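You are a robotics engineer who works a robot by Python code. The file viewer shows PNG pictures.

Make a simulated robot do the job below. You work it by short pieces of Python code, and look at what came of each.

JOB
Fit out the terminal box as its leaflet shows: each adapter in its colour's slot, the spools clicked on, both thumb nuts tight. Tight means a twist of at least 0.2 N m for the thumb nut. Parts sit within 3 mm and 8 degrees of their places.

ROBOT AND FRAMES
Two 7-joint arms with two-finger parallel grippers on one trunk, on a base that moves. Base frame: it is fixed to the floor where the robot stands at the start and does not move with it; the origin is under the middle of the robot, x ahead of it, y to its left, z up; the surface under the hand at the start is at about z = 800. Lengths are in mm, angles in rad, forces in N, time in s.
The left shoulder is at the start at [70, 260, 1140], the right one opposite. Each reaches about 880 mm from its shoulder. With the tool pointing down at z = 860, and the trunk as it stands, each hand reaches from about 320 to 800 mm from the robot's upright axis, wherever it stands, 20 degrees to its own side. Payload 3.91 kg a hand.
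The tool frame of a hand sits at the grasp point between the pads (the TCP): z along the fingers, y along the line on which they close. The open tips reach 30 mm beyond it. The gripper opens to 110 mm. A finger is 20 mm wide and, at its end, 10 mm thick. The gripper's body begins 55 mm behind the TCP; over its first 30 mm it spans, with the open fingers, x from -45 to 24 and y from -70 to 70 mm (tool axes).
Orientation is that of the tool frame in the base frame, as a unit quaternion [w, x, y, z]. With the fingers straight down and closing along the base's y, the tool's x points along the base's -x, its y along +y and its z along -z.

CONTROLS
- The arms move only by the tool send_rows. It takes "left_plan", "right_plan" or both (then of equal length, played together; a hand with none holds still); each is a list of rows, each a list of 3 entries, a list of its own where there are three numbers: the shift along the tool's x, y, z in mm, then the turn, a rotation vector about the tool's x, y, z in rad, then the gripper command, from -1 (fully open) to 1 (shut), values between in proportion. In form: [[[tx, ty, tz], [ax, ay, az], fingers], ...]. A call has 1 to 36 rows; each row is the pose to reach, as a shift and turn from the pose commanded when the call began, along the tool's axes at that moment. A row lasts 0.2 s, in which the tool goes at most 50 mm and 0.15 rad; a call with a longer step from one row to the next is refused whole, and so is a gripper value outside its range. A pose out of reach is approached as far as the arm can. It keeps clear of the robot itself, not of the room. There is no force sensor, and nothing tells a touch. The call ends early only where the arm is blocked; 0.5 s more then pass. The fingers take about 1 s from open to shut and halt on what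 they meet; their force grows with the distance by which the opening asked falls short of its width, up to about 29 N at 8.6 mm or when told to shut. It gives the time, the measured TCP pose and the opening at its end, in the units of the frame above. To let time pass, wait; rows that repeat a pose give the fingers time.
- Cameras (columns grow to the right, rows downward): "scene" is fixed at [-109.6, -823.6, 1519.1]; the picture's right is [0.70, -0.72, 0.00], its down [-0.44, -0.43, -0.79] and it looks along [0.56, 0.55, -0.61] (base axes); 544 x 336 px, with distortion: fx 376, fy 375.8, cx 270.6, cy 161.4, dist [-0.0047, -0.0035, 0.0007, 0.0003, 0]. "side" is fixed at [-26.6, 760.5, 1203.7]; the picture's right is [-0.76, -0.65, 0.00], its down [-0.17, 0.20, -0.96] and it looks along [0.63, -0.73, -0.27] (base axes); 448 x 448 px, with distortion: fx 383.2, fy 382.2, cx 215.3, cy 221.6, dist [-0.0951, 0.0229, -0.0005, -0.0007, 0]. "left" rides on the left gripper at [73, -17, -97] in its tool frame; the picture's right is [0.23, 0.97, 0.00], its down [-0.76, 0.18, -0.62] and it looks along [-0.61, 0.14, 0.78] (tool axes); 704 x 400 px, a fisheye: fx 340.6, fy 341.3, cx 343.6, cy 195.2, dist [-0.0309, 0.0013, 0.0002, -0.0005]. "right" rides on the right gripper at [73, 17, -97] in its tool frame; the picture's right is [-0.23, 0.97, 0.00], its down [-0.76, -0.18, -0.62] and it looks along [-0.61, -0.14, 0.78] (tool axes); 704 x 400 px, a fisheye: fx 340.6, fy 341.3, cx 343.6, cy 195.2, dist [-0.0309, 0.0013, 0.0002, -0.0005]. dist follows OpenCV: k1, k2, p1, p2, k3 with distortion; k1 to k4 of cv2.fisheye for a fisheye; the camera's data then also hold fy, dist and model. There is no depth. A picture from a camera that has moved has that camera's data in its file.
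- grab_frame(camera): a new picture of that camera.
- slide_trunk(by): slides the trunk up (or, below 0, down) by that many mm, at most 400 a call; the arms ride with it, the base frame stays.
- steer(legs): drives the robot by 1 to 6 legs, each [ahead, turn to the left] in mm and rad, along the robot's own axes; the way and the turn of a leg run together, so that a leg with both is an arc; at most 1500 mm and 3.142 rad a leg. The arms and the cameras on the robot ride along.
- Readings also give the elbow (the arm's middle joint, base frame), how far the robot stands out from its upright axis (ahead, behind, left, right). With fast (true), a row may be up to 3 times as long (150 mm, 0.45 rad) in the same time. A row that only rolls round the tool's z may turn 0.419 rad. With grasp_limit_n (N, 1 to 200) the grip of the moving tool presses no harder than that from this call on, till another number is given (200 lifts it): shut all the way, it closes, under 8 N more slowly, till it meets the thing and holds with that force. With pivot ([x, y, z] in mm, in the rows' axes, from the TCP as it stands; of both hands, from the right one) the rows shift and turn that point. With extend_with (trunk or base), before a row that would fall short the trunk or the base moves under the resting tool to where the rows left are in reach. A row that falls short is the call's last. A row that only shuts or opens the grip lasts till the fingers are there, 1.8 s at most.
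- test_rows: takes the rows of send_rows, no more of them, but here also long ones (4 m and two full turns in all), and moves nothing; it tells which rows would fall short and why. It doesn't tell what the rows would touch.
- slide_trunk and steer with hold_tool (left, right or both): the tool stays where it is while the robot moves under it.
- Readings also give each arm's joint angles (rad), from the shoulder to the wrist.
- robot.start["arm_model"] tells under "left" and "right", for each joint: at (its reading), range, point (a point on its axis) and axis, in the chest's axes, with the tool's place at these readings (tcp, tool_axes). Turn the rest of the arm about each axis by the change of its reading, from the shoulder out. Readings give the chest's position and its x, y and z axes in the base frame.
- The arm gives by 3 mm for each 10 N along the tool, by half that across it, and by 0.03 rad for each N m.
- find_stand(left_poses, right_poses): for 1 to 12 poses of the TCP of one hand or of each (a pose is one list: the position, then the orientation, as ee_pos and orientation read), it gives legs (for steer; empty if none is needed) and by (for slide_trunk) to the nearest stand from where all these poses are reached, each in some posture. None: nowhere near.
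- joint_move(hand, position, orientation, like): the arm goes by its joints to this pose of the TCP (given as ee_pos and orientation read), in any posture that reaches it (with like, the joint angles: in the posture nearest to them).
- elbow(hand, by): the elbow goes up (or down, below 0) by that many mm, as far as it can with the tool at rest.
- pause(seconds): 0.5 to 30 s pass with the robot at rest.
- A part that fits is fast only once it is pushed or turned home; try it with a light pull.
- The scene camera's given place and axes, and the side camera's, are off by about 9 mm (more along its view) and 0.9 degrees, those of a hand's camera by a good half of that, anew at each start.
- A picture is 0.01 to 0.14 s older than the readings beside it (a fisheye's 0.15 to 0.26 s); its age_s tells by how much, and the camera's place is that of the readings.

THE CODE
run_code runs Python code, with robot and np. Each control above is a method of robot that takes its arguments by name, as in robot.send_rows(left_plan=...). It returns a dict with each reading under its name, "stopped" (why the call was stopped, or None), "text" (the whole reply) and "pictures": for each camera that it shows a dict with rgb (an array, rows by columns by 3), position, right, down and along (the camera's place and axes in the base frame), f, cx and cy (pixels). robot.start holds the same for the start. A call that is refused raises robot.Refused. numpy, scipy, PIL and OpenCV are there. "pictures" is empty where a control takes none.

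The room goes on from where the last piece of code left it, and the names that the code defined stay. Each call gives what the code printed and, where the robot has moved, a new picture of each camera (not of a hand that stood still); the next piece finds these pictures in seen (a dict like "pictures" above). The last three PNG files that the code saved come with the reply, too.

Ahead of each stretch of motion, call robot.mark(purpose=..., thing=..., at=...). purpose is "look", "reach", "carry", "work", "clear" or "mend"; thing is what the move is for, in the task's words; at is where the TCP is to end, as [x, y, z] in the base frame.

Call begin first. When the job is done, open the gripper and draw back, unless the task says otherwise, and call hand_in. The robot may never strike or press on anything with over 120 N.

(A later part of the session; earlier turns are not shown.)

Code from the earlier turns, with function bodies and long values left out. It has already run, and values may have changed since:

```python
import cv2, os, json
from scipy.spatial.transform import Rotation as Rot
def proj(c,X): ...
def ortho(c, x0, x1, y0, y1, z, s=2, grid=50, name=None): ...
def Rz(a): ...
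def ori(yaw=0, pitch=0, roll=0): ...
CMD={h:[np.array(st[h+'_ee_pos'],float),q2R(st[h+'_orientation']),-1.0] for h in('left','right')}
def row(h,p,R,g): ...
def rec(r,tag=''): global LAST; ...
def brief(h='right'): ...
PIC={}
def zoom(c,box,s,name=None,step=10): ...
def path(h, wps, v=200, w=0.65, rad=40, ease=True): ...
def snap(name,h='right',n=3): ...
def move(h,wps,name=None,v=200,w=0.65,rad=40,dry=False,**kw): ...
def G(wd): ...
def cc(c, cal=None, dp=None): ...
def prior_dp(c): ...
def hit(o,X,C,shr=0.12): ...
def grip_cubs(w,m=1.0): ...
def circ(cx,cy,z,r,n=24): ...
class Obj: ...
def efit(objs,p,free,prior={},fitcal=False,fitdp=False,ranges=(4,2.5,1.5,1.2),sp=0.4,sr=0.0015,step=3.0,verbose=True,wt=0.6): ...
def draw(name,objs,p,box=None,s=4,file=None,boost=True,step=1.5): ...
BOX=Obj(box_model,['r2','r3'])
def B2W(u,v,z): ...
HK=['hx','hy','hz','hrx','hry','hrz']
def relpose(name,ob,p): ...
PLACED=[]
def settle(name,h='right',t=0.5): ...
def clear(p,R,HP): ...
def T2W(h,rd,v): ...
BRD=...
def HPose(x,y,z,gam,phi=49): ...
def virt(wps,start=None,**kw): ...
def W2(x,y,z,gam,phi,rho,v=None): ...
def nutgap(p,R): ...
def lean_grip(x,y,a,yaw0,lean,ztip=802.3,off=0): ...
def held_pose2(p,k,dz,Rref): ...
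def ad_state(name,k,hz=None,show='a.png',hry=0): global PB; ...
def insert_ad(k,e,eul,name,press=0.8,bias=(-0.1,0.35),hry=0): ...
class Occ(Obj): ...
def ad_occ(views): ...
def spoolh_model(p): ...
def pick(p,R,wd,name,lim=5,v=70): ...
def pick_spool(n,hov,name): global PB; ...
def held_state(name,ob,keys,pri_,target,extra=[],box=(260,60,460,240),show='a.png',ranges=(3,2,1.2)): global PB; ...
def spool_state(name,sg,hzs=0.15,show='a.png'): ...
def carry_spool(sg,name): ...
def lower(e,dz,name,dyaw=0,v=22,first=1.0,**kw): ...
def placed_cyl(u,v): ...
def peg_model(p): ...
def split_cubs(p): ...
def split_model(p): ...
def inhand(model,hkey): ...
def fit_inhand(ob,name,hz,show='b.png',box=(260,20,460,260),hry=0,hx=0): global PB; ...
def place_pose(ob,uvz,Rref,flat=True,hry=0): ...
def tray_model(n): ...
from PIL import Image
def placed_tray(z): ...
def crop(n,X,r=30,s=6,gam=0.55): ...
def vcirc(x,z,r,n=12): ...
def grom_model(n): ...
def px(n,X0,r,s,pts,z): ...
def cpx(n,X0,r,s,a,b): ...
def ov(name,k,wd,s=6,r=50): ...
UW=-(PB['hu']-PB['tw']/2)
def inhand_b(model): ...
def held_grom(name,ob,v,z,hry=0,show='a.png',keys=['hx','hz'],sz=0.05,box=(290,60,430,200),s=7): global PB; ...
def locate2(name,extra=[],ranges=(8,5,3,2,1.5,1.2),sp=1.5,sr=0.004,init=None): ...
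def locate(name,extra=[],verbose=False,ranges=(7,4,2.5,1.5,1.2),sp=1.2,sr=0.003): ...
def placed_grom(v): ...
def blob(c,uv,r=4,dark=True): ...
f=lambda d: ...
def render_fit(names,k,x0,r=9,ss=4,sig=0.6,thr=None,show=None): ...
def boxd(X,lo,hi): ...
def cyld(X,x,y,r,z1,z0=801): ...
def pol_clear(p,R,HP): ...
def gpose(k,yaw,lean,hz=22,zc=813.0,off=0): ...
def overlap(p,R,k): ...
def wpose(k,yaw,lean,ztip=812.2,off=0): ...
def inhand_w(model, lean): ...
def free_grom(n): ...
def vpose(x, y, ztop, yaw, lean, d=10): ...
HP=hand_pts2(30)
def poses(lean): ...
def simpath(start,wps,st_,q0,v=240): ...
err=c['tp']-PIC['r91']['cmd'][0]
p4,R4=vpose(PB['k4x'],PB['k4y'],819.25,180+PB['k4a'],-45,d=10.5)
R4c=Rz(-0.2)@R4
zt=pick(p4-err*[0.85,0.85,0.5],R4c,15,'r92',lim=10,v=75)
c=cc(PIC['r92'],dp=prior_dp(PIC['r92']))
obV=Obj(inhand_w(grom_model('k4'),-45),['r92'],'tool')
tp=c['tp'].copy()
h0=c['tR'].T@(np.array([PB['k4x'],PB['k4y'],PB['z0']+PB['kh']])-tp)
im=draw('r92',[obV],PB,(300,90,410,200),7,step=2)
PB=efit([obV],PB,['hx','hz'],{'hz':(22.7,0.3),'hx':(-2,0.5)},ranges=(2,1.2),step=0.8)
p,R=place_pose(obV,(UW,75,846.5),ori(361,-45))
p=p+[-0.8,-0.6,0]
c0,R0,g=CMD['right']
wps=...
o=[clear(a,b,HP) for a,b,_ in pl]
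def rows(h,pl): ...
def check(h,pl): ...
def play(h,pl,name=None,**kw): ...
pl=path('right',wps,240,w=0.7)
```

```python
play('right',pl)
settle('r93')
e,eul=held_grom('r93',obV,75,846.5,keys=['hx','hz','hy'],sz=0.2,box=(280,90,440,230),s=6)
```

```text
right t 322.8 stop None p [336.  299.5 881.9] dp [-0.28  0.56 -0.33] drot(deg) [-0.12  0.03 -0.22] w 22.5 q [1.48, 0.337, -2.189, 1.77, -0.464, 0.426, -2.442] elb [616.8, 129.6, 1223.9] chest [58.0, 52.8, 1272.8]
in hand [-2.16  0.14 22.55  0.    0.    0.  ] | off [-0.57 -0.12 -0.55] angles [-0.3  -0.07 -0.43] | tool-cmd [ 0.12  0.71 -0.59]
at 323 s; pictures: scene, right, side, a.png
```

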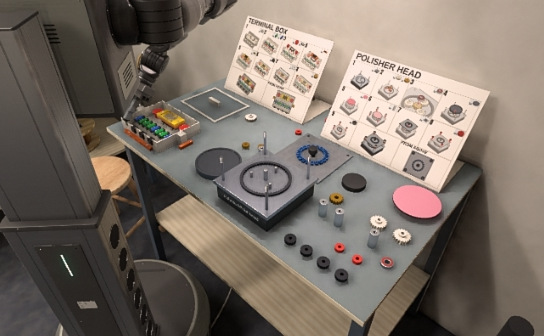

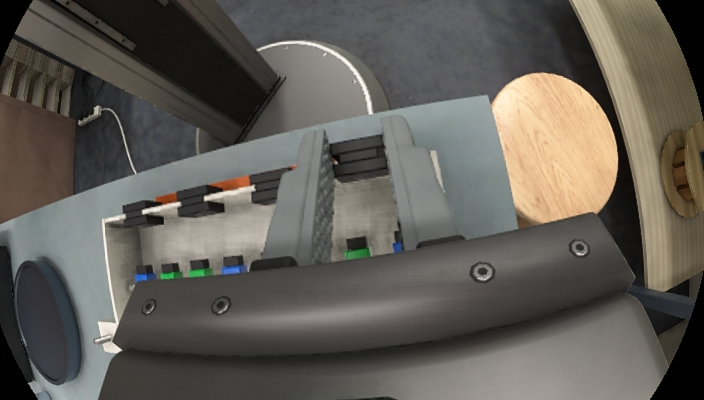

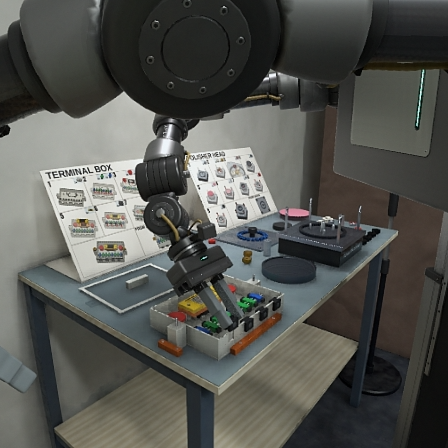

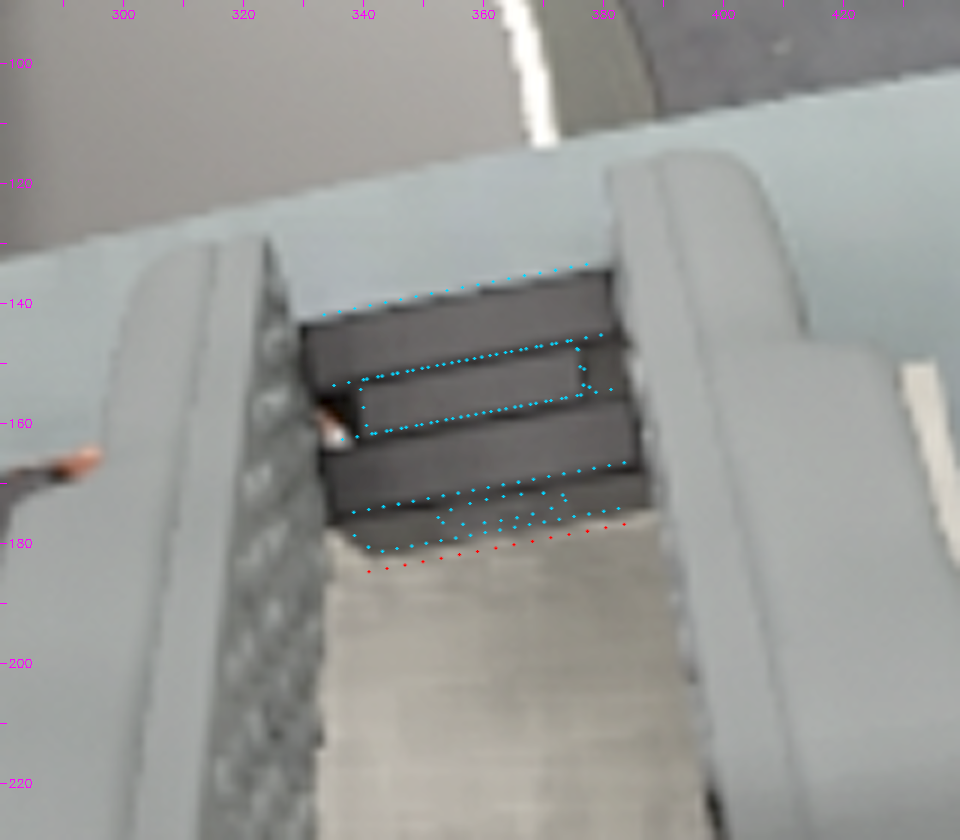

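```python
snap('r93b',n=8); PIC['r93b']['dp']=PIC['r93']['dp'].copy()
obV.views=['r93b']; c=locate('r93b',[obV]+PLACED,verbose=True,ranges=(3,2,1.5,1.2))
t,R,c=relpose('r93b',obV,PB); print(t-[UW,75,846.5])
im=draw('r93b',[BOX,obV]+PLACED,PB,(90,130,460,300),4,step=2.5); Image.fromarray((255*(im/255.)**0.8).astype(np.uint8)).save('a.png')
# profile across the grommet's top along the part's thickness axis
Rg,tg,_,_,_=obV.geo(PB,c); s=np.arange(-10,10.01,0.25); prof=np.zeros(len(s)); g=PIC['r93b']['rgb'].astype(np.float32).mean(2)
for y in np.linspace(-5,5,11):
    uv=proj(c,np.c_[s,np.full(len(s),y),np.full(len(s),PB['kh'])]@Rg.T+tg).astype(np.float32); prof+=cv2.remap(g,uv[None,:,0],uv[None,:,1],cv2.INTER_CUBIC)[0]/11
print([(float(a),int(b)) for a,b in zip(s,prof)])
```

```text
r93b dp-prior [-0.92  0.84 -0.9  -0.23 -0.09 -0.16]
fit [('r93b', 155, 0.25), ('r93b', 15, 0.19), ('r93b', 15, 0.46), ('r93b', 12, 0.17), ('r93b', 10, 0.59), ('r93b', 1, 0.96), ('r93b', 10, 0.33), ('r93b', 44, 0.67), ('r93b', 98, 0.47), ('r93b', 86, 0.47)]
[-0.61 -0.11 -0.45]
[(-10.0, 153), (-9.75, 152), (-9.5, 152), (-9.25, 152), (-9.0, 151), (-8.75, 151), (-8.5, 151), (-8.25, 152), (-8.0, 153), (-7.75, 155), (-7.5, 148), (-7.25, 129), (-7.0, 100), (-6.75, 73), (-6.5, 59), (-6.25, 60), (-6.0, 66), (-5.75, 70), (-5.5, 72), (-5.25, 72), (-5.0, 71), (-4.75, 71), (-4.5, 71), (-4.25, 71), (-4.0, 70), (-3.75, 71), (-3.5, 71), (-3.25, 72), (-3.0, 72), (-2.75, 69), (-2.5, 61), (-2.25, 49), (-2.0, 38), (-1.75, 34), (-1.5, 40), (-1.25, 53), (-1.0, 64), (-0.75, 69), (-0.5, 70), (-0.25, 69), (0.0, 69), (0.25, 68), (0.5, 68), (0.75, 69), (1.0, 69), (1.25, 69), (1.5, 68), (1.75, 62), (2.0, 49), (2.25, 35), (2.5, 29), (2.75, 33), (3.0, 46), (3.25, 58), (3.5, 65), (3.75, 67), (4.0, 67), (4.25, 66), (4.5, 65),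 (4.75, 65), (5.0, 65), (5.25, 64), (5.5, 65), (5.75, 65), (6.0, 66), (6.25, 66), (6.5, 67), (6.75, 65), (7.0, 58), (7.25, 48), (7.5, 37), (7.75, 31), (8.0, 33), (8.25, 42), (8.5, 50), (8.75, 56), (9.0, 58), (9.25, 58), (9.5, 58), (9.75, 57), (10.0, 58)]
at 323 s; pictures: a.png
```

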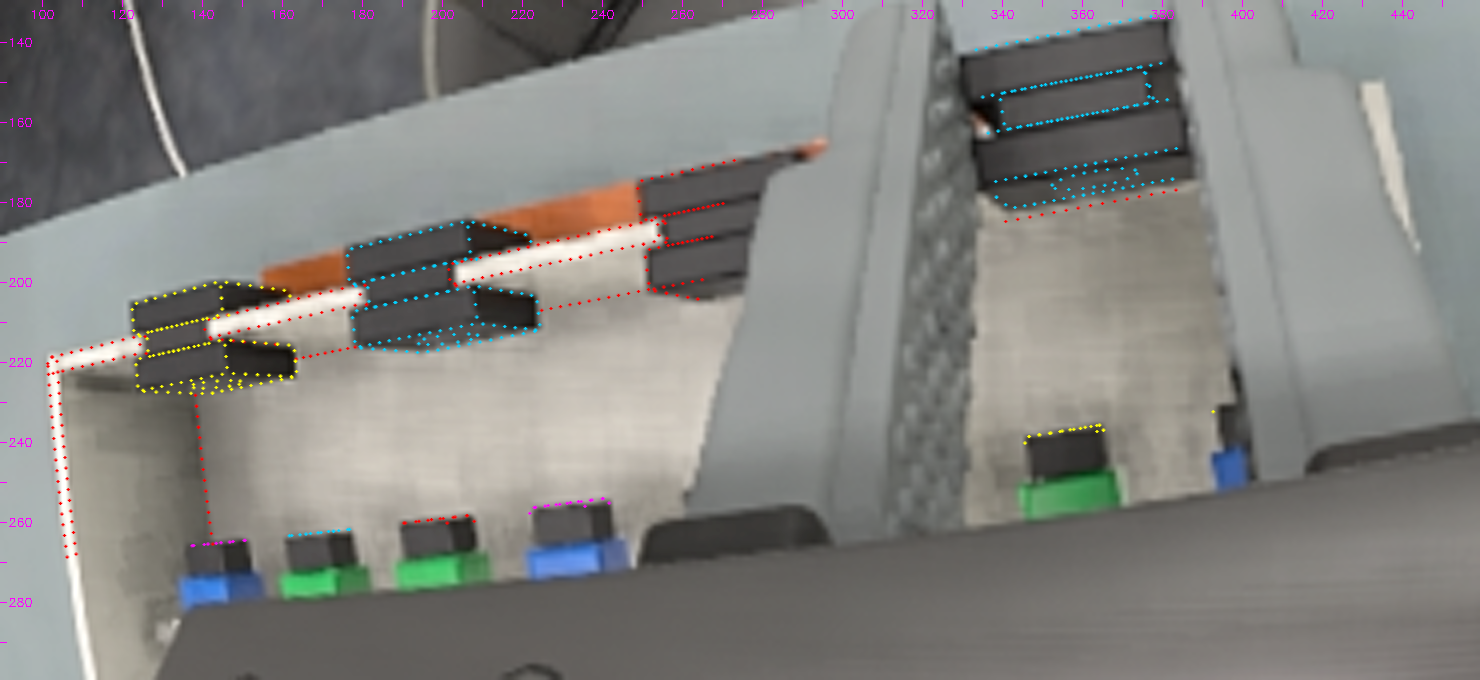

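```python
vs=np.arange(104,113.01,0.25); prof=np.zeros(len(vs)); g=PIC['r93b']['rgb'].astype(np.float32)[:,:,0]
for u_ in np.linspace(-83,-76,8):
    uv=proj(c,np.array([B2W(u_,v_,842.3) for v_ in vs])).astype(np.float32); prof+=cv2.remap(g,uv[None,:,0],uv[None,:,1],cv2.INTER_CUBIC)[0]/8
print([(float(a),int(b)) for a,b in zip(vs,prof)])
us=np.arange(-88,-81,0.25); prof=np.zeros(len(us))
for v_ in (108.5,109):
    uv=proj(c,np.array([B2W(u_,v_,842.3) for u_ in us])).astype(np.float32); prof+=cv2.remap(g,uv[None,:,0],uv[None,:,1],cv2.INTER_CUBIC)[0]/2
print([(float(a),int(b)) for a,b in zip(us,prof)])
```

```text
[(104.0, 142), (104.25, 143), (104.5, 143), (104.75, 143), (105.0, 142), (105.25, 142), (105.5, 141), (105.75, 140), (106.0, 138), (106.25, 137), (106.5, 134), (106.75, 130), (107.0, 127), (107.25, 126), (107.5, 133), (107.75, 148), (108.0, 167), (108.25, 185), (108.5, 198), (108.75, 204), (109.0, 205), (109.25, 204), (109.5, 204), (109.75, 202), (110.0, 195), (110.25, 179), (110.5, 157), (110.75, 135), (111.0, 123), (111.25, 118), (111.5, 117), (111.75, 118), (112.0, 118), (112.25, 118), (112.5, 118), (112.75, 117), (113.0, 117)]
[(-88.0, 123), (-87.75, 122), (-87.5, 121), (-87.25, 120), (-87.0, 120), (-86.75, 119), (-86.5, 120), (-86.25, 120), (-86.0, 120), (-85.75, 118), (-85.5, 116), (-85.25, 123), (-85.0, 138), (-84.75, 162), (-84.5, 184), (-84.25, 200), (-84.0, 201), (-83.75, 200), (-83.5, 200), (-83.25, 200), (-83.0, 199), (-82.75, 198), (-82.5, 198), (-82.25, 198), (-82.0, 198), (-81.75, 199), (-81.5, 200), (-81.25, 201)]
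at 323 s; pictures: none, as the robot has not moved
```

```python
lower(np.array([-0.45,-0.4]),7.8,'r94',dyaw=0.3,v=11,first=0.8)
e,eul=held_grom('r94',obV,75,838.3,keys=['hx','hz','hy','hry'],sz=0.2,box=(280,90,440,230),s=6)
```

```text
right t 324.6 stop None p [336.6 299.4 872.4] dp [-0.12  0.05 -2.03] drot(deg) [-0.22  0.18  0.15] w 22.5 q [1.468, 0.328, -2.196, 1.747, -0.464, 0.435, -2.459] elb [615.4, 136.3, 1220.1] chest [57.8, 53.0, 1272.7]
in hand [-2.14  0.15 22.49  0.   -2.23  0.  ] | off [0.42 0.64 0.03] angles [ 0.24 -2.28 -0.52] | tool-cmd [-0.06  1.25 -0.48]
at 325 s; pictures: scene, right, side, a.png
```

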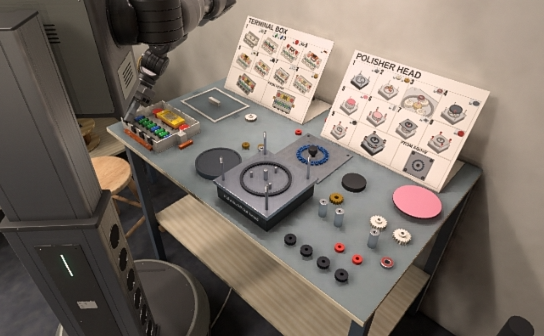

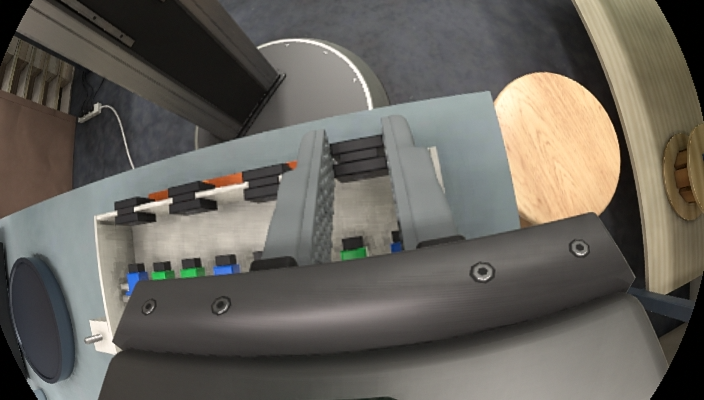

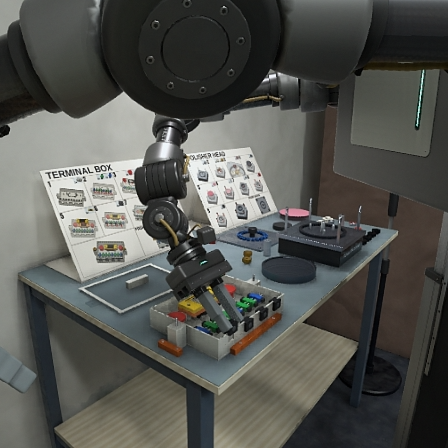

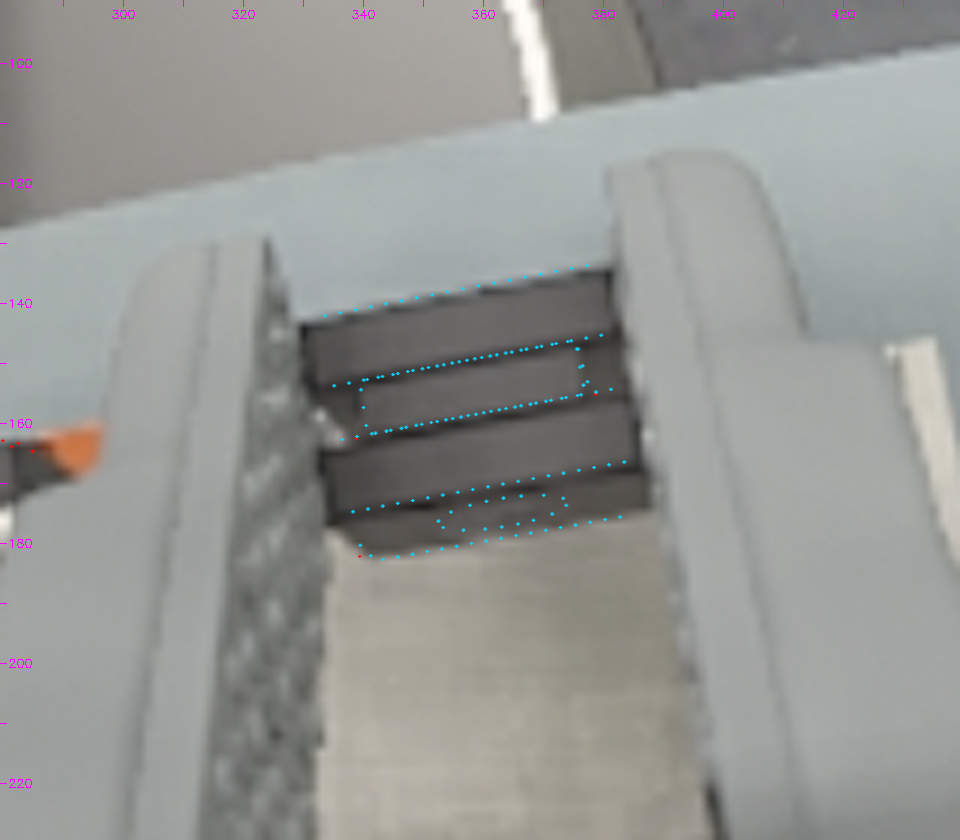

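```python
c0,R0,g=CMD['right']; c1=c0+[0,-0.15,-3.1]
play('right',[(c1,R0,g),(c1,R0,g),(c1,R0,G(32)),(c1,R0,G(32))])
settle('r95')
obF=Obj(free_grom(75),['r95'])
locate('r95',PLACED)
im=draw('r95',[BOX,obF]+PLACED,PB,(220,110,460,230),5,step=2.5); Image.fromarray((255*(im/255.)**0.7).astype(np.uint8)).save('a.png')
snap('d5','side',n=8); zoom(PIC['d5'],(130,260,300,380),7,'b.png');
```

```text
right t 326.2 stop None p [336.7 300.9 871.7] dp [-0.02  1.7   0.37] drot(deg) [-0.22  0.18  0.15] w 31.6 q [1.461, 0.325, -2.197, 1.738, -0.463, 0.436, -2.464] elb [613.2, 131.7, 1216.0] chest [57.8, 53.0, 1272.7]
at 327 s; pictures: scene, right, side, a.png, b.png
```

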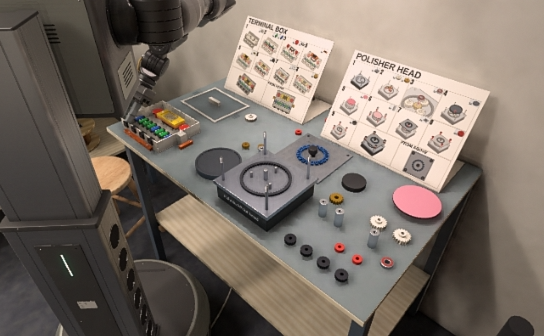

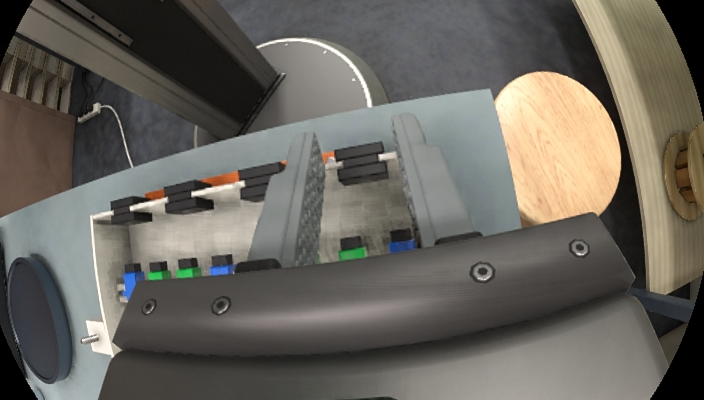

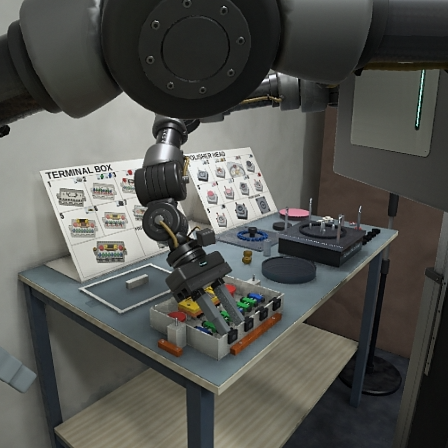

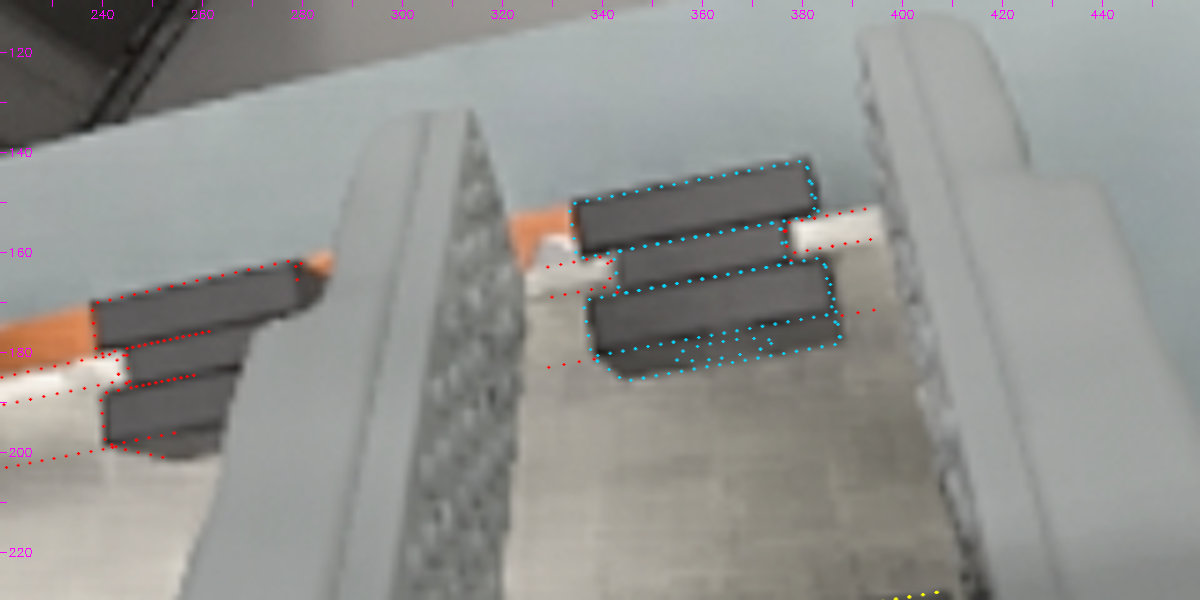

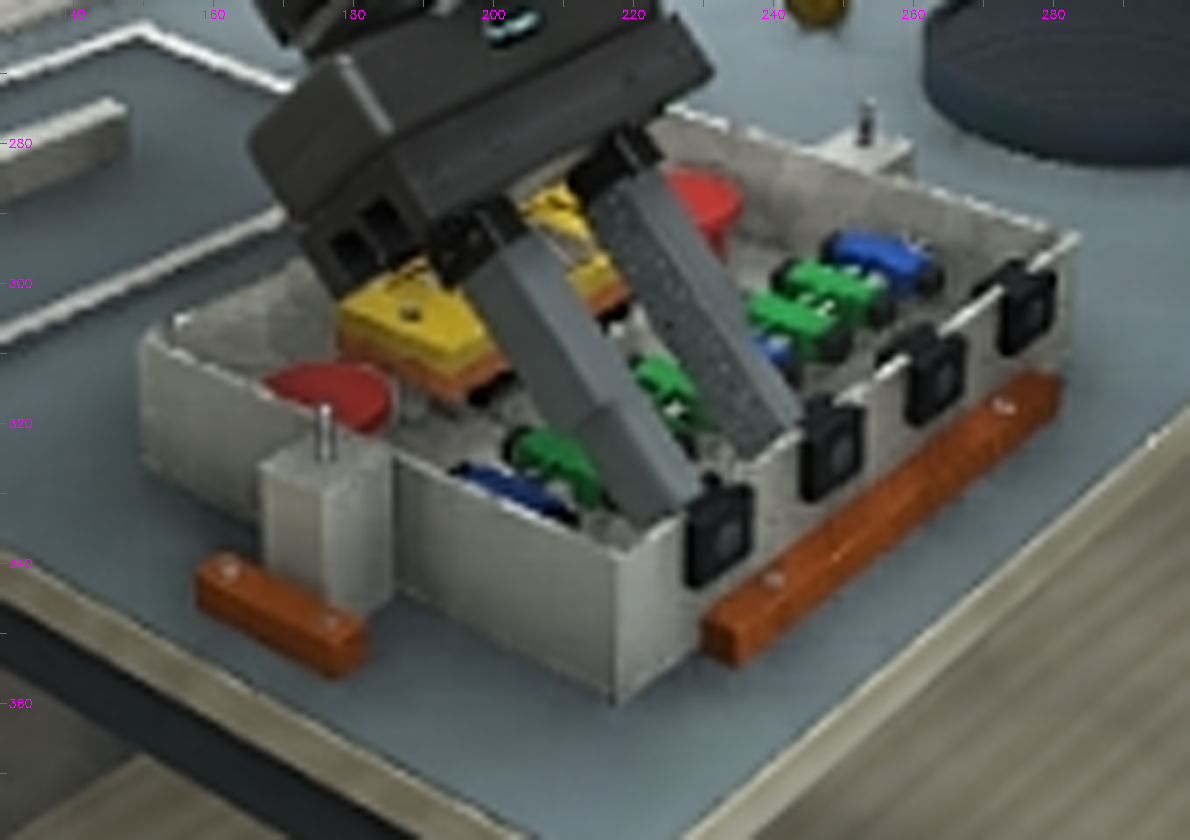

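```python
PLACED.append(Obj(placed_grom(75),[]))
vis=[]
for n,c in PIC.items():
    if not c.get('h'): continue
    c2=cc(c); X=np.array([[660,235,805.],[660,112,803],[660,358,803]]); d=X[0]-c2['position']
    if d@c2['along']<=0: continue
    uv=proj(c2,X); T=(X-c2['tp'])@c2['tR']; oc=hit(c2['tR'].T@(c2['position']-c2['tp']),T,grip_cubs(c['rd'][c['h']+'_width']))
    ok=(uv[:,0]>5)&(uv[:,0]<699)&(uv[:,1]>5)&(uv[:,1]<395)&(np.hypot(uv[:,0]-352,uv[:,1]-200)<345)&~oc
    if ok.any(): vis.append((round(float(np.linalg.norm(d))),n,ok.astype(int).tolist()))
print(sorted(vis)[:40])
Image.fromarray(np.hstack([ortho(cc(PIC[n]),560,770,90,380,804,2.4,50) for n in['r73','r64']])).save('a.png')
```

```text
[(244, 'r60', [0, 1, 0]), (245, 'r61', [0, 1, 0]), (254, 'r59', [0, 1, 0]), (270, 'r65', [1, 0, 0]), (275, 'r64', [1, 0, 0]), (278, 'r70', [1, 0, 0]), (283, 'r74', [1, 0, 0]), (283, 'r74b', [1, 0, 0]), (286, 'r69', [1, 0, 0]), (291, 'r68', [1, 0, 0]), (291, 'r73', [1, 0, 0]), (294, 'r53', [1, 0, 0]), (328, 'r12', [0, 0, 1]), (328, 'r13', [0, 0, 1]), (328, 'r9', [0, 0, 1]), (329, 'r10', [0, 0, 1]), (330, 'r11', [0, 0, 1]), (330, 'r14', [0, 0, 1]), (330, 'r20', [1, 0, 1]), (330, 'r41', [0, 0, 1]), (332, 'r40', [0, 0, 1]), (333, 'r8', [0, 0, 1]), (334, 'r19', [1, 0, 1]), (334, 'r24', [1, 0, 0]), (335, 'r17', [1, 0, 1]), (335, 'r18', [1, 0, 1]), (338, 'r23', [1, 0, 0]), (342, 'r28', [1, 0, 0]), (345, 'r27', [1, 0, 0]), (347, 'r32', [1, 0, 0]), (351, 'r31', [1, 0, 0]), (360, 'r37', [1, 1, 0]), (363, 'r36', [1, 1, 0]), (384, 'r79', [1, 0, 1]), (389, 'r78', [1, 0, 1]), (393, 'r77', [1, 0, 1]), (394, 'r84', [1, 0, 0]), (400, 'r83', [1, 0, 0]), (402, 'r82', [1, 0, 0]), (421, 'r2', [1, 1, 0])]
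at 327 s; pictures: a.png
```

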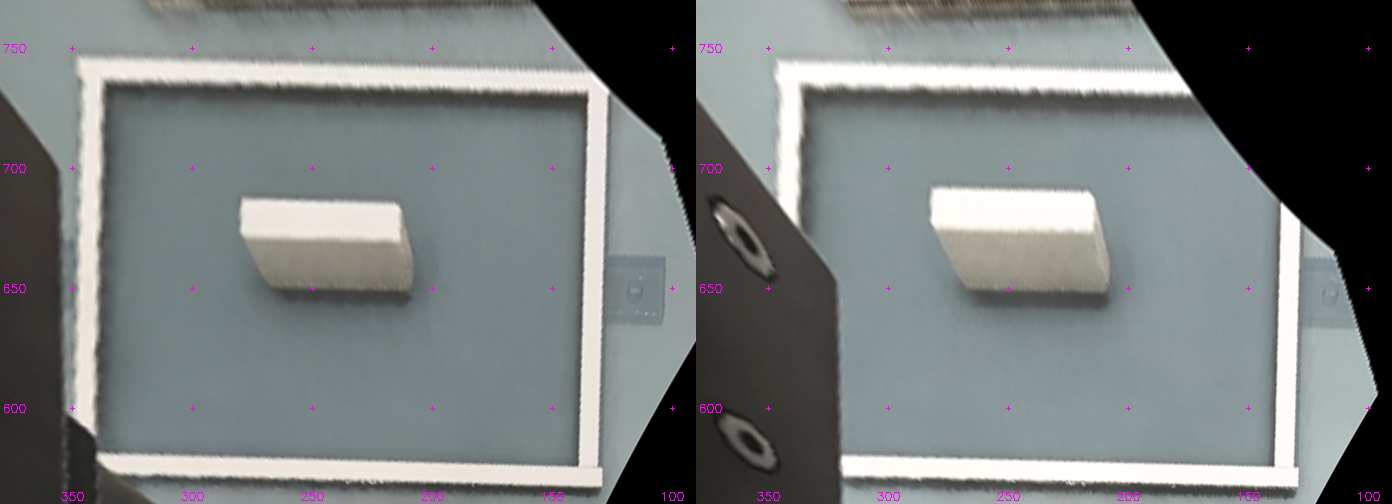

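```python
def rect(a,b,z): F=np.array([[a,b,z],[a,-b,z],[-a,-b,z],[-a,b,z]]); return (F,np.roll(F,1,0))
def lid_model(p):
    a,b,f,z=p['La'],p['Lb'],p['Lf'],p['Lz']; z0=p['Lt']
    cubs=[[-p['Lhw']/2+p['Lhx'],p['Lhw']/2+p['Lhx'],-p['Lhl']/2+p['Lhy'],p['Lhl']/2+p['Lhy'],z0,p['Lhz']],[a-f,a,-b,b,z0,z],[-a,-a+f,-b,b,z0,z],[-a+f,a-f,b-f,b,z0,z],[-a+f,a-f,-b,-b+f,z0,z]]
    ex=[]
    if p.get('Lears',0):
        for s in(1,-1):
            E=np.array([[p['Le'],s*(b+1),z0],[p['Le'],s*p['Lev'],z0],[-p['Le'],s*p['Lev'],z0],[-p['Le'],s*(b+1),z0]]); ex+=[(E[:-1],E[1:]),circ(0,s*p['Lp'],z0,p['Lr'],12)]
    return dict(R=Rz(p['Lyaw']),t=[p['Lx'],p['Ly'],p['z0']],cubs=cubs,extra=ex)
PB.update(Lx=655,Ly=237,Lyaw=1.5,La=85,Lb=110,Lf=7,Lz=4.5,Lt=3,Lhw=14,Lhl=60,Lhz=19,Lhx=0,Lhy=0,Le=14,Lev=134,Lp=122,Lr=3,Lears=0)
vs_=['r73','r64','r70','r77','r19','r20','r37','r60']
LID=Obj(lid_model,vs_)
PB=efit([LID],PB,['Lx','Ly','Lyaw'],ranges=(6,4,3),step=3)
PB=efit([LID],PB,['Lx','Ly','Lyaw','La','Lb','Lf','Lz','Lt','Lhw','Lhl','Lhz'],{'Lt':(3,0.7)},ranges=(3,2,1.5,1.2),step=2,fitdp=['r60'])
PB['Lears']=1
draw('r73',[LID],PB,(0,0,250,300),4,'a.png',step=3); draw('r60',[LID],PB,None,3,'b.png',step=3);
```

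```text
Lx=654.76(0.02) Ly=237.28(0.04) Lyaw=-1.48(0.02)
fit [('r73', 548, 0.55), ('r64', 496, 0.5), ('r70', 505, 0.33), ('r77', 380, 0.58), ('r19', 422, 0.69), ('r20', 390, 0.51), ('r37', 275, 0.66), ('r60', 161, 0.73)]
Lx=654.36(0.11) Ly=237.55(0.05) Lyaw=-1.51(0.01) La=85.28(0.05) Lb=108.63(0.06) Lf=8.09(0.02) Lz=4.04(0.07) Lt=4.07(0.07) Lhw=14.10(0.12) Lhl=59.56(0.14) Lhz=19.93(0.08)
r60 dp-prior [-0.64  0.93 -1.09  0.06  0.1   0.  ]
fit [('r73', 997, 0.18), ('r64', 861, 0.21), ('r70', 898, 0.13), ('r77', 437, 0.2), ('r19', 443, 0.27), ('r20', 407, 0.38), ('r37', 304, 0.42), ('r60', 356, 0.12)]
at 327 s; pictures: a.png, b.png
```

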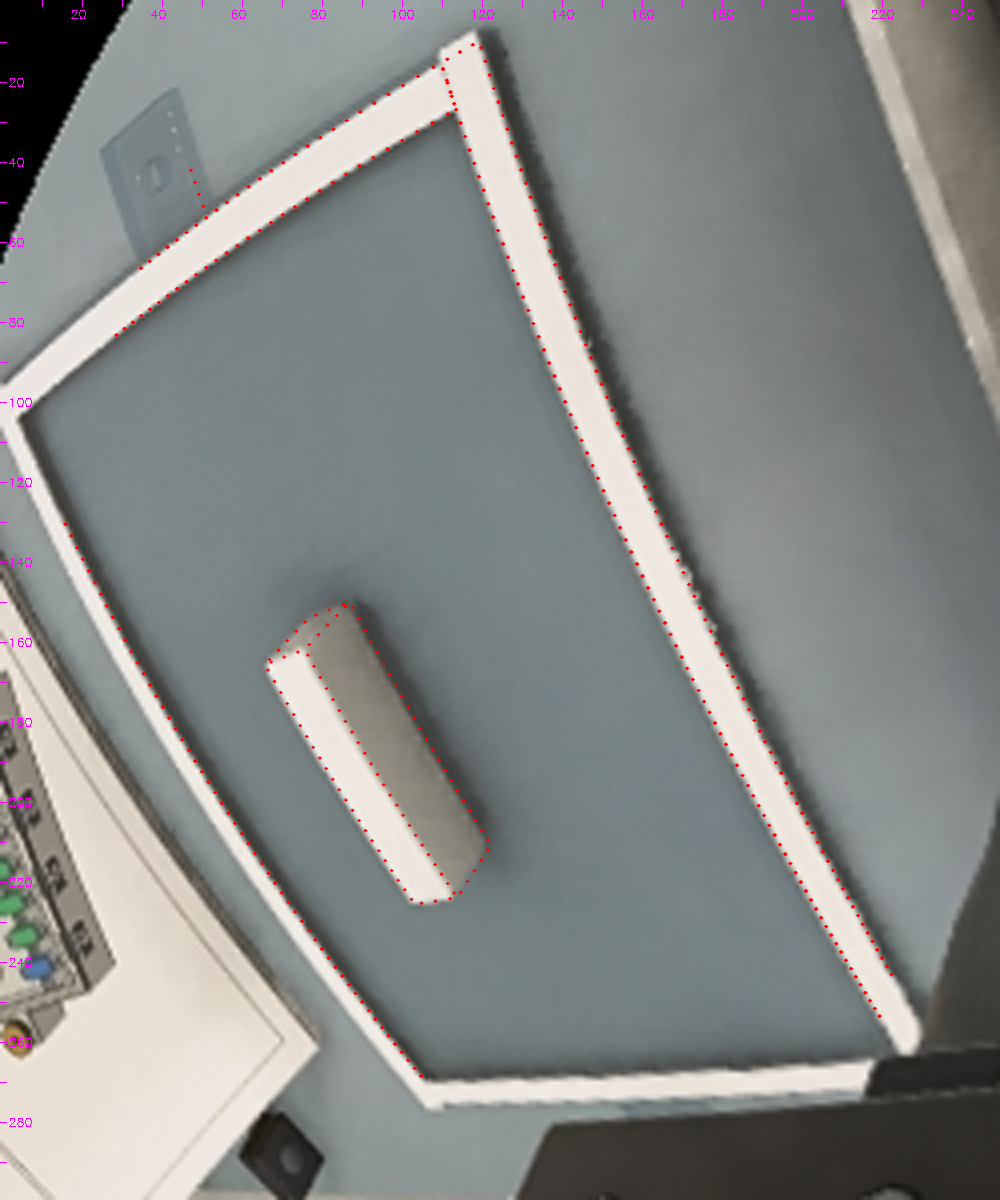

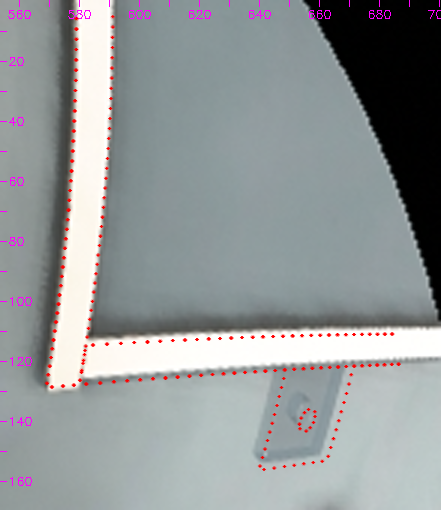

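```python
PB.update(Lt=3.8)
RL=ori(270+PB['Lyaw']); tgt=np.array([PB['Lx'],PB['Ly']-0.7,868])
robot.mark(purpose='reach',thing='lid',at=[PB['Lx'],PB['Ly'],836.5])
c0,R0,g=CMD['right']; g2=G(26)
wps=[(c0+[12,0,32],R0,g,130),((520,265,920),ori(305,-18),g),(tgt+[0,0,35],RL,g),(tgt,RL,g,120)]
pl=path('right',wps,230,w=0.7); pl=[(p,R,g2 if i>2 else g) for i,(p,R,_) in enumerate(pl)]
t=check('right',pl); print(len(pl),t)
if 'every row is in reach' in t:
    play('right',pl); settle('r96')
    LID.views=['r96']; PB['Lears']=0; q=efit([LID],PB,['Lx','Ly','Lyaw'],ranges=(5,3,2,1.2),step=2)
    draw('r96',[LID],q,(0,0,704,400),2,'a.png',step=3)
```

```text
17 every row is in reach
right t 330.5 stop None p [655.6 238.7 865.7] dp [ 1.24  1.85 -2.3 ] drot(deg) [-0.24  0.25  0.05] w 25.7 q [1.611, 0.604, -2.189, 1.567, -0.979, 0.038, -1.314] elb [660.1, 41.8, 1264.5] chest [59.4, 53.4, 1268.6]
Lx=654.74(0.01) Ly=238.56(0.08) Lyaw=-1.38(0.02)
fit [('r96', 1084, 0.18)]
at 331 s; pictures: scene, right, side, a.png
```

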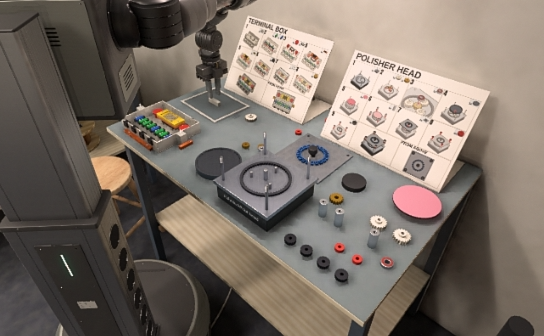

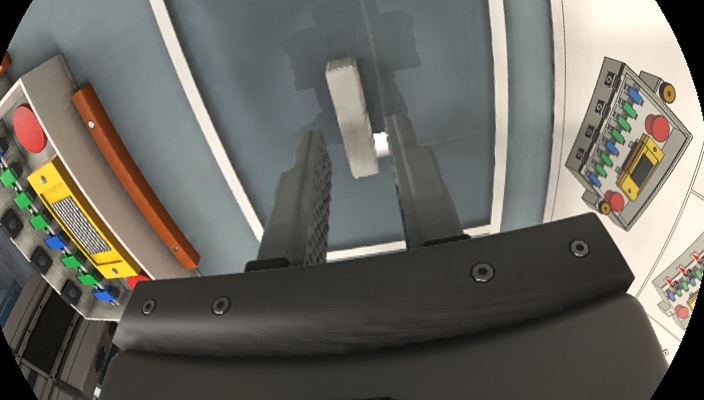

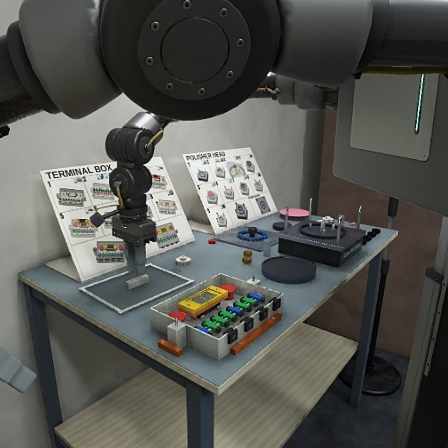

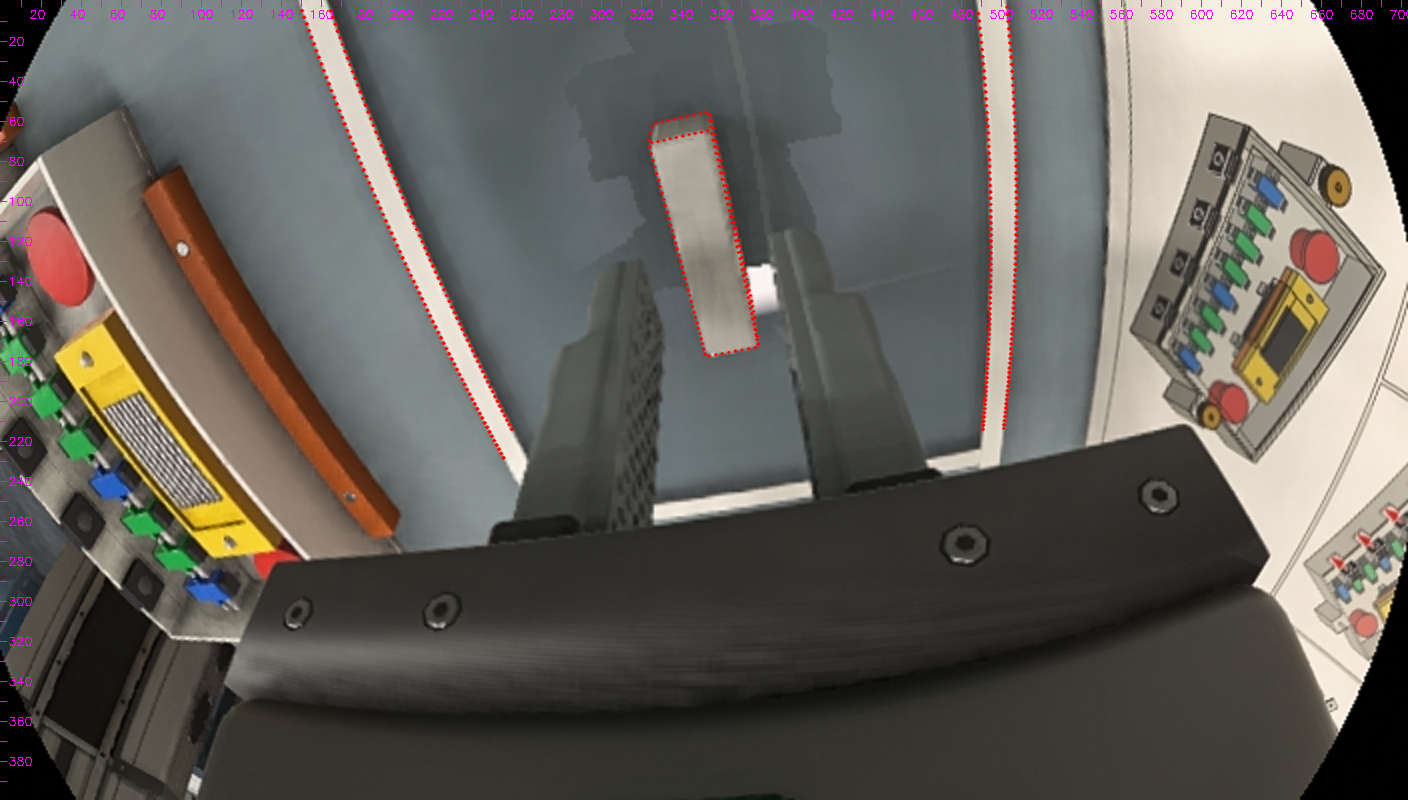

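```python
b=BRD['L']; Z=Rz(b['yaw']); sl=np.radians(60.5)
def leaf(n,y0,y1,s0,s1,k=4):
    c=cc(PIC[n]); yy,ss=np.meshgrid(np.arange(y1,y0,-1/k),np.arange(s1,s0,-1/k)); X=np.stack([ss*np.cos(sl),yy,ss*np.sin(sl)],-1)@Z.T+b['o']; uv=proj(c,X).astype(np.float32)
    im=cv2.remap(c['rgb'],uv[...,0],uv[...,1],cv2.INTER_CUBIC).copy(); cv2.putText(im,n,(4,16),0,0.55,(255,0,255),2); return im
vis=[]
for n,c in PIC.items():
    c2=cc(c); X=np.array([[150*np.cos(sl),160,150*np.sin(sl)]])@Z.T+b['o']; d=X[0]-np.asarray(c2['position'])
    if d@np.asarray(c2['along'])<=0: continue
    uv=proj(c2,X)[0]; H,W=c['rgb'].shape[:2]; ok=5<uv[0]<W-5 and 5<uv[1]<H-5
    if c.get('h'): ok=ok and np.hypot(uv[0]-352,uv[1]-200)<345 and not hit(c2['tR'].T@(c2['position']-c2['tp']),(X-c2['tp'])@c2['tR'],grip_cubs(c['rd'][c['h']+'_width']))[0]
    if ok: vis.append((round(float(np.linalg.norm(d))),n))
print(sorted(vis)[:20])
ns=[n for _,n in sorted(vis)[:3]]+['d4']
Image.fromarray(np.vstack([leaf(n,0,422,95,205,3) for n in ns])).save('a.png')
```

```text
[(553, 'r1'), (674, 'l1'), (1152, 'd0'), (1152, 'd1'), (1152, 'd2'), (1152, 'd3'), (1152, 'd4'), (1152, 'd5'), (1159, 'd0c'), (1430, 's0'), (1430, 's1'), (1430, 's2'), (1430, 's3'), (1430, 's3c')]
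at 331 s; pictures: a.png
```

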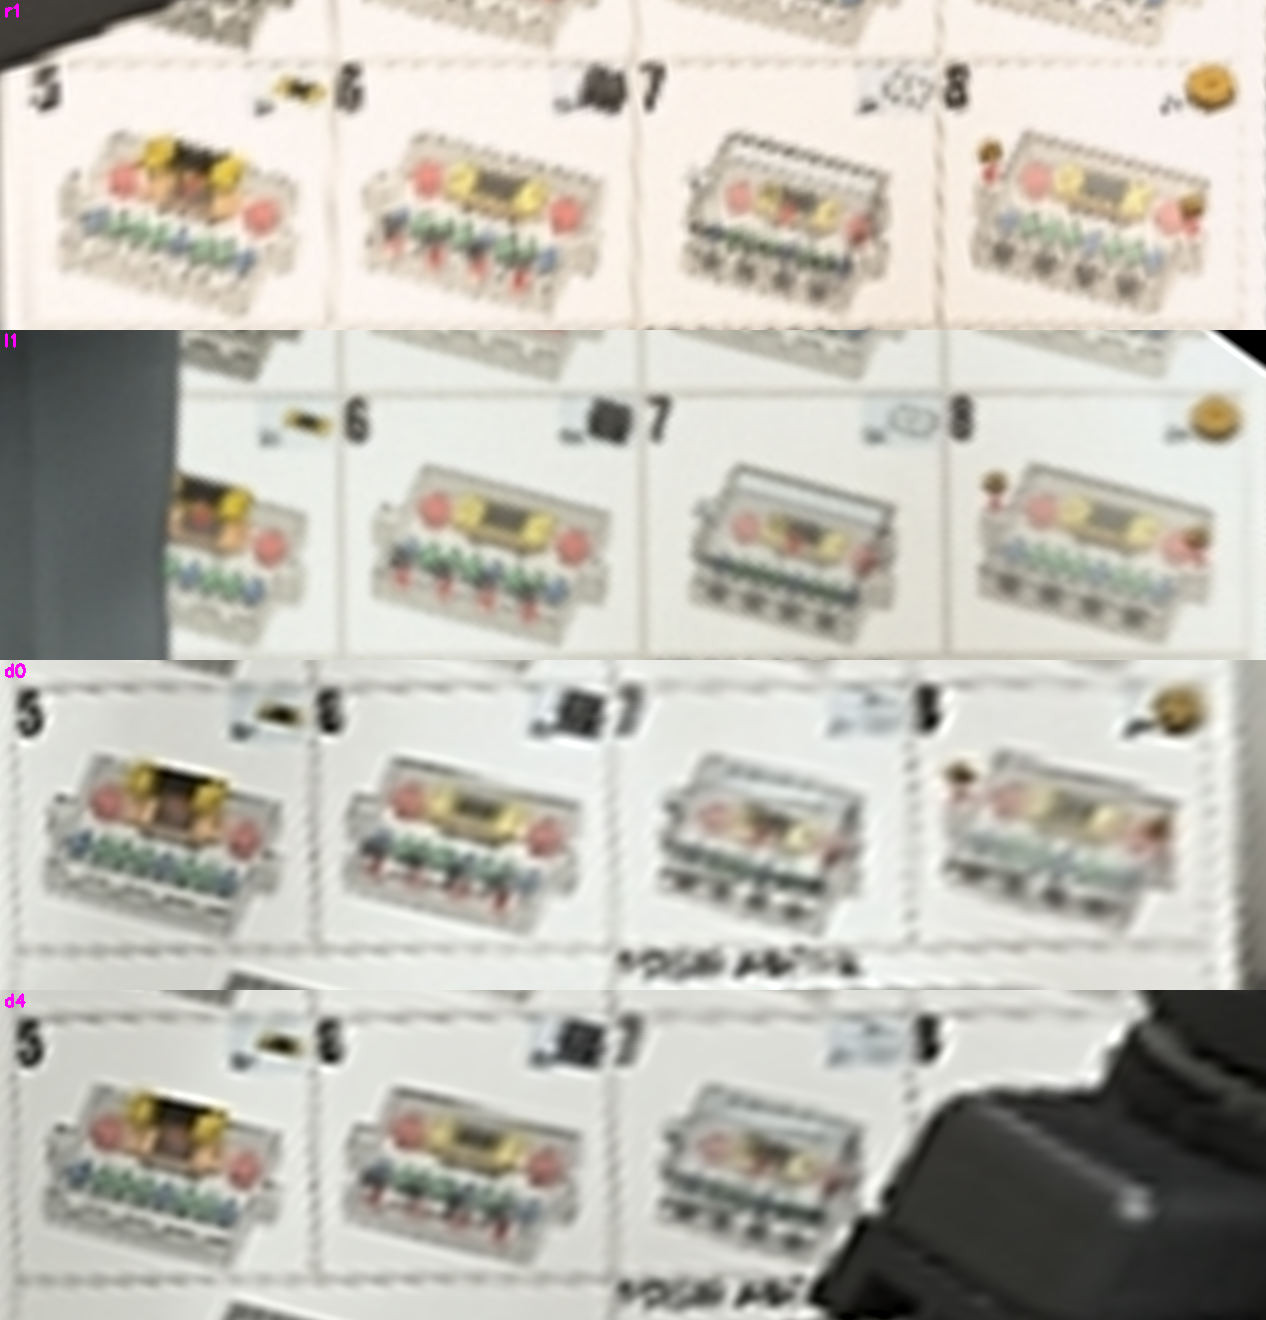

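```python
PB.update({k:q[k] for k in('Lx','Ly','Lyaw')})
c=cc(PIC['r96']); err=c['tp']-PIC['r96']['cmd'][0]; dr=np.degrees(Rot.from_matrix(c['tR']@CMD['right'][1].T).as_rotvec()); print(err,dr)
p=np.array([PB['Lx']-err[0],PB['Ly']-err[1],837.6])
zt=pick(p,ori(270+PB['Lyaw']-dr[2]),0,'r97',lim=22,v=80); print(zt)
obL=Obj(inhand(lid_model,lambda p:p['Lhz']),['r97'],'tool')
PB.update(hx=0,hy=0.2,hz=zt-PB['z0']-PB['Lhz'],hrx=0,hry=0,hrz=0)
PB=efit([obL],PB,HK,{'hz':(PB['hz'],0.4),'hrx':(0,0.3),'hry':(0,0.3)},ranges=(4,3,2,1.2),step=2)
draw('r97',[obL],PB,(0,0,704,400),2,'a.png',step=3);
```

```text
[ 1.35  1.85 -1.44] [-0.11  0.1   0.08]
right t 333.1 stop None p [653.1 238.3 837.1] dp [-0.29  1.59 -0.5 ] drot(deg) [-0.08  0.24 -0.  ] w 13.7 q [1.548, 0.586, -2.194, 1.518, -0.935, 0.016, -1.337] elb [661.0, 50.3, 1239.7] chest [59.1, 53.2, 1268.6]
836.9719307482663
hx=0.76(0.07) hy=0.26(0.04) hz=15.69(0.02) hrx=0.03(0.04) hry=0.07(0.03) hrz=-0.03(0.02)
fit [('r97', 1045, 0.17)]
at 334 s; pictures: scene, right, side, a.png
```

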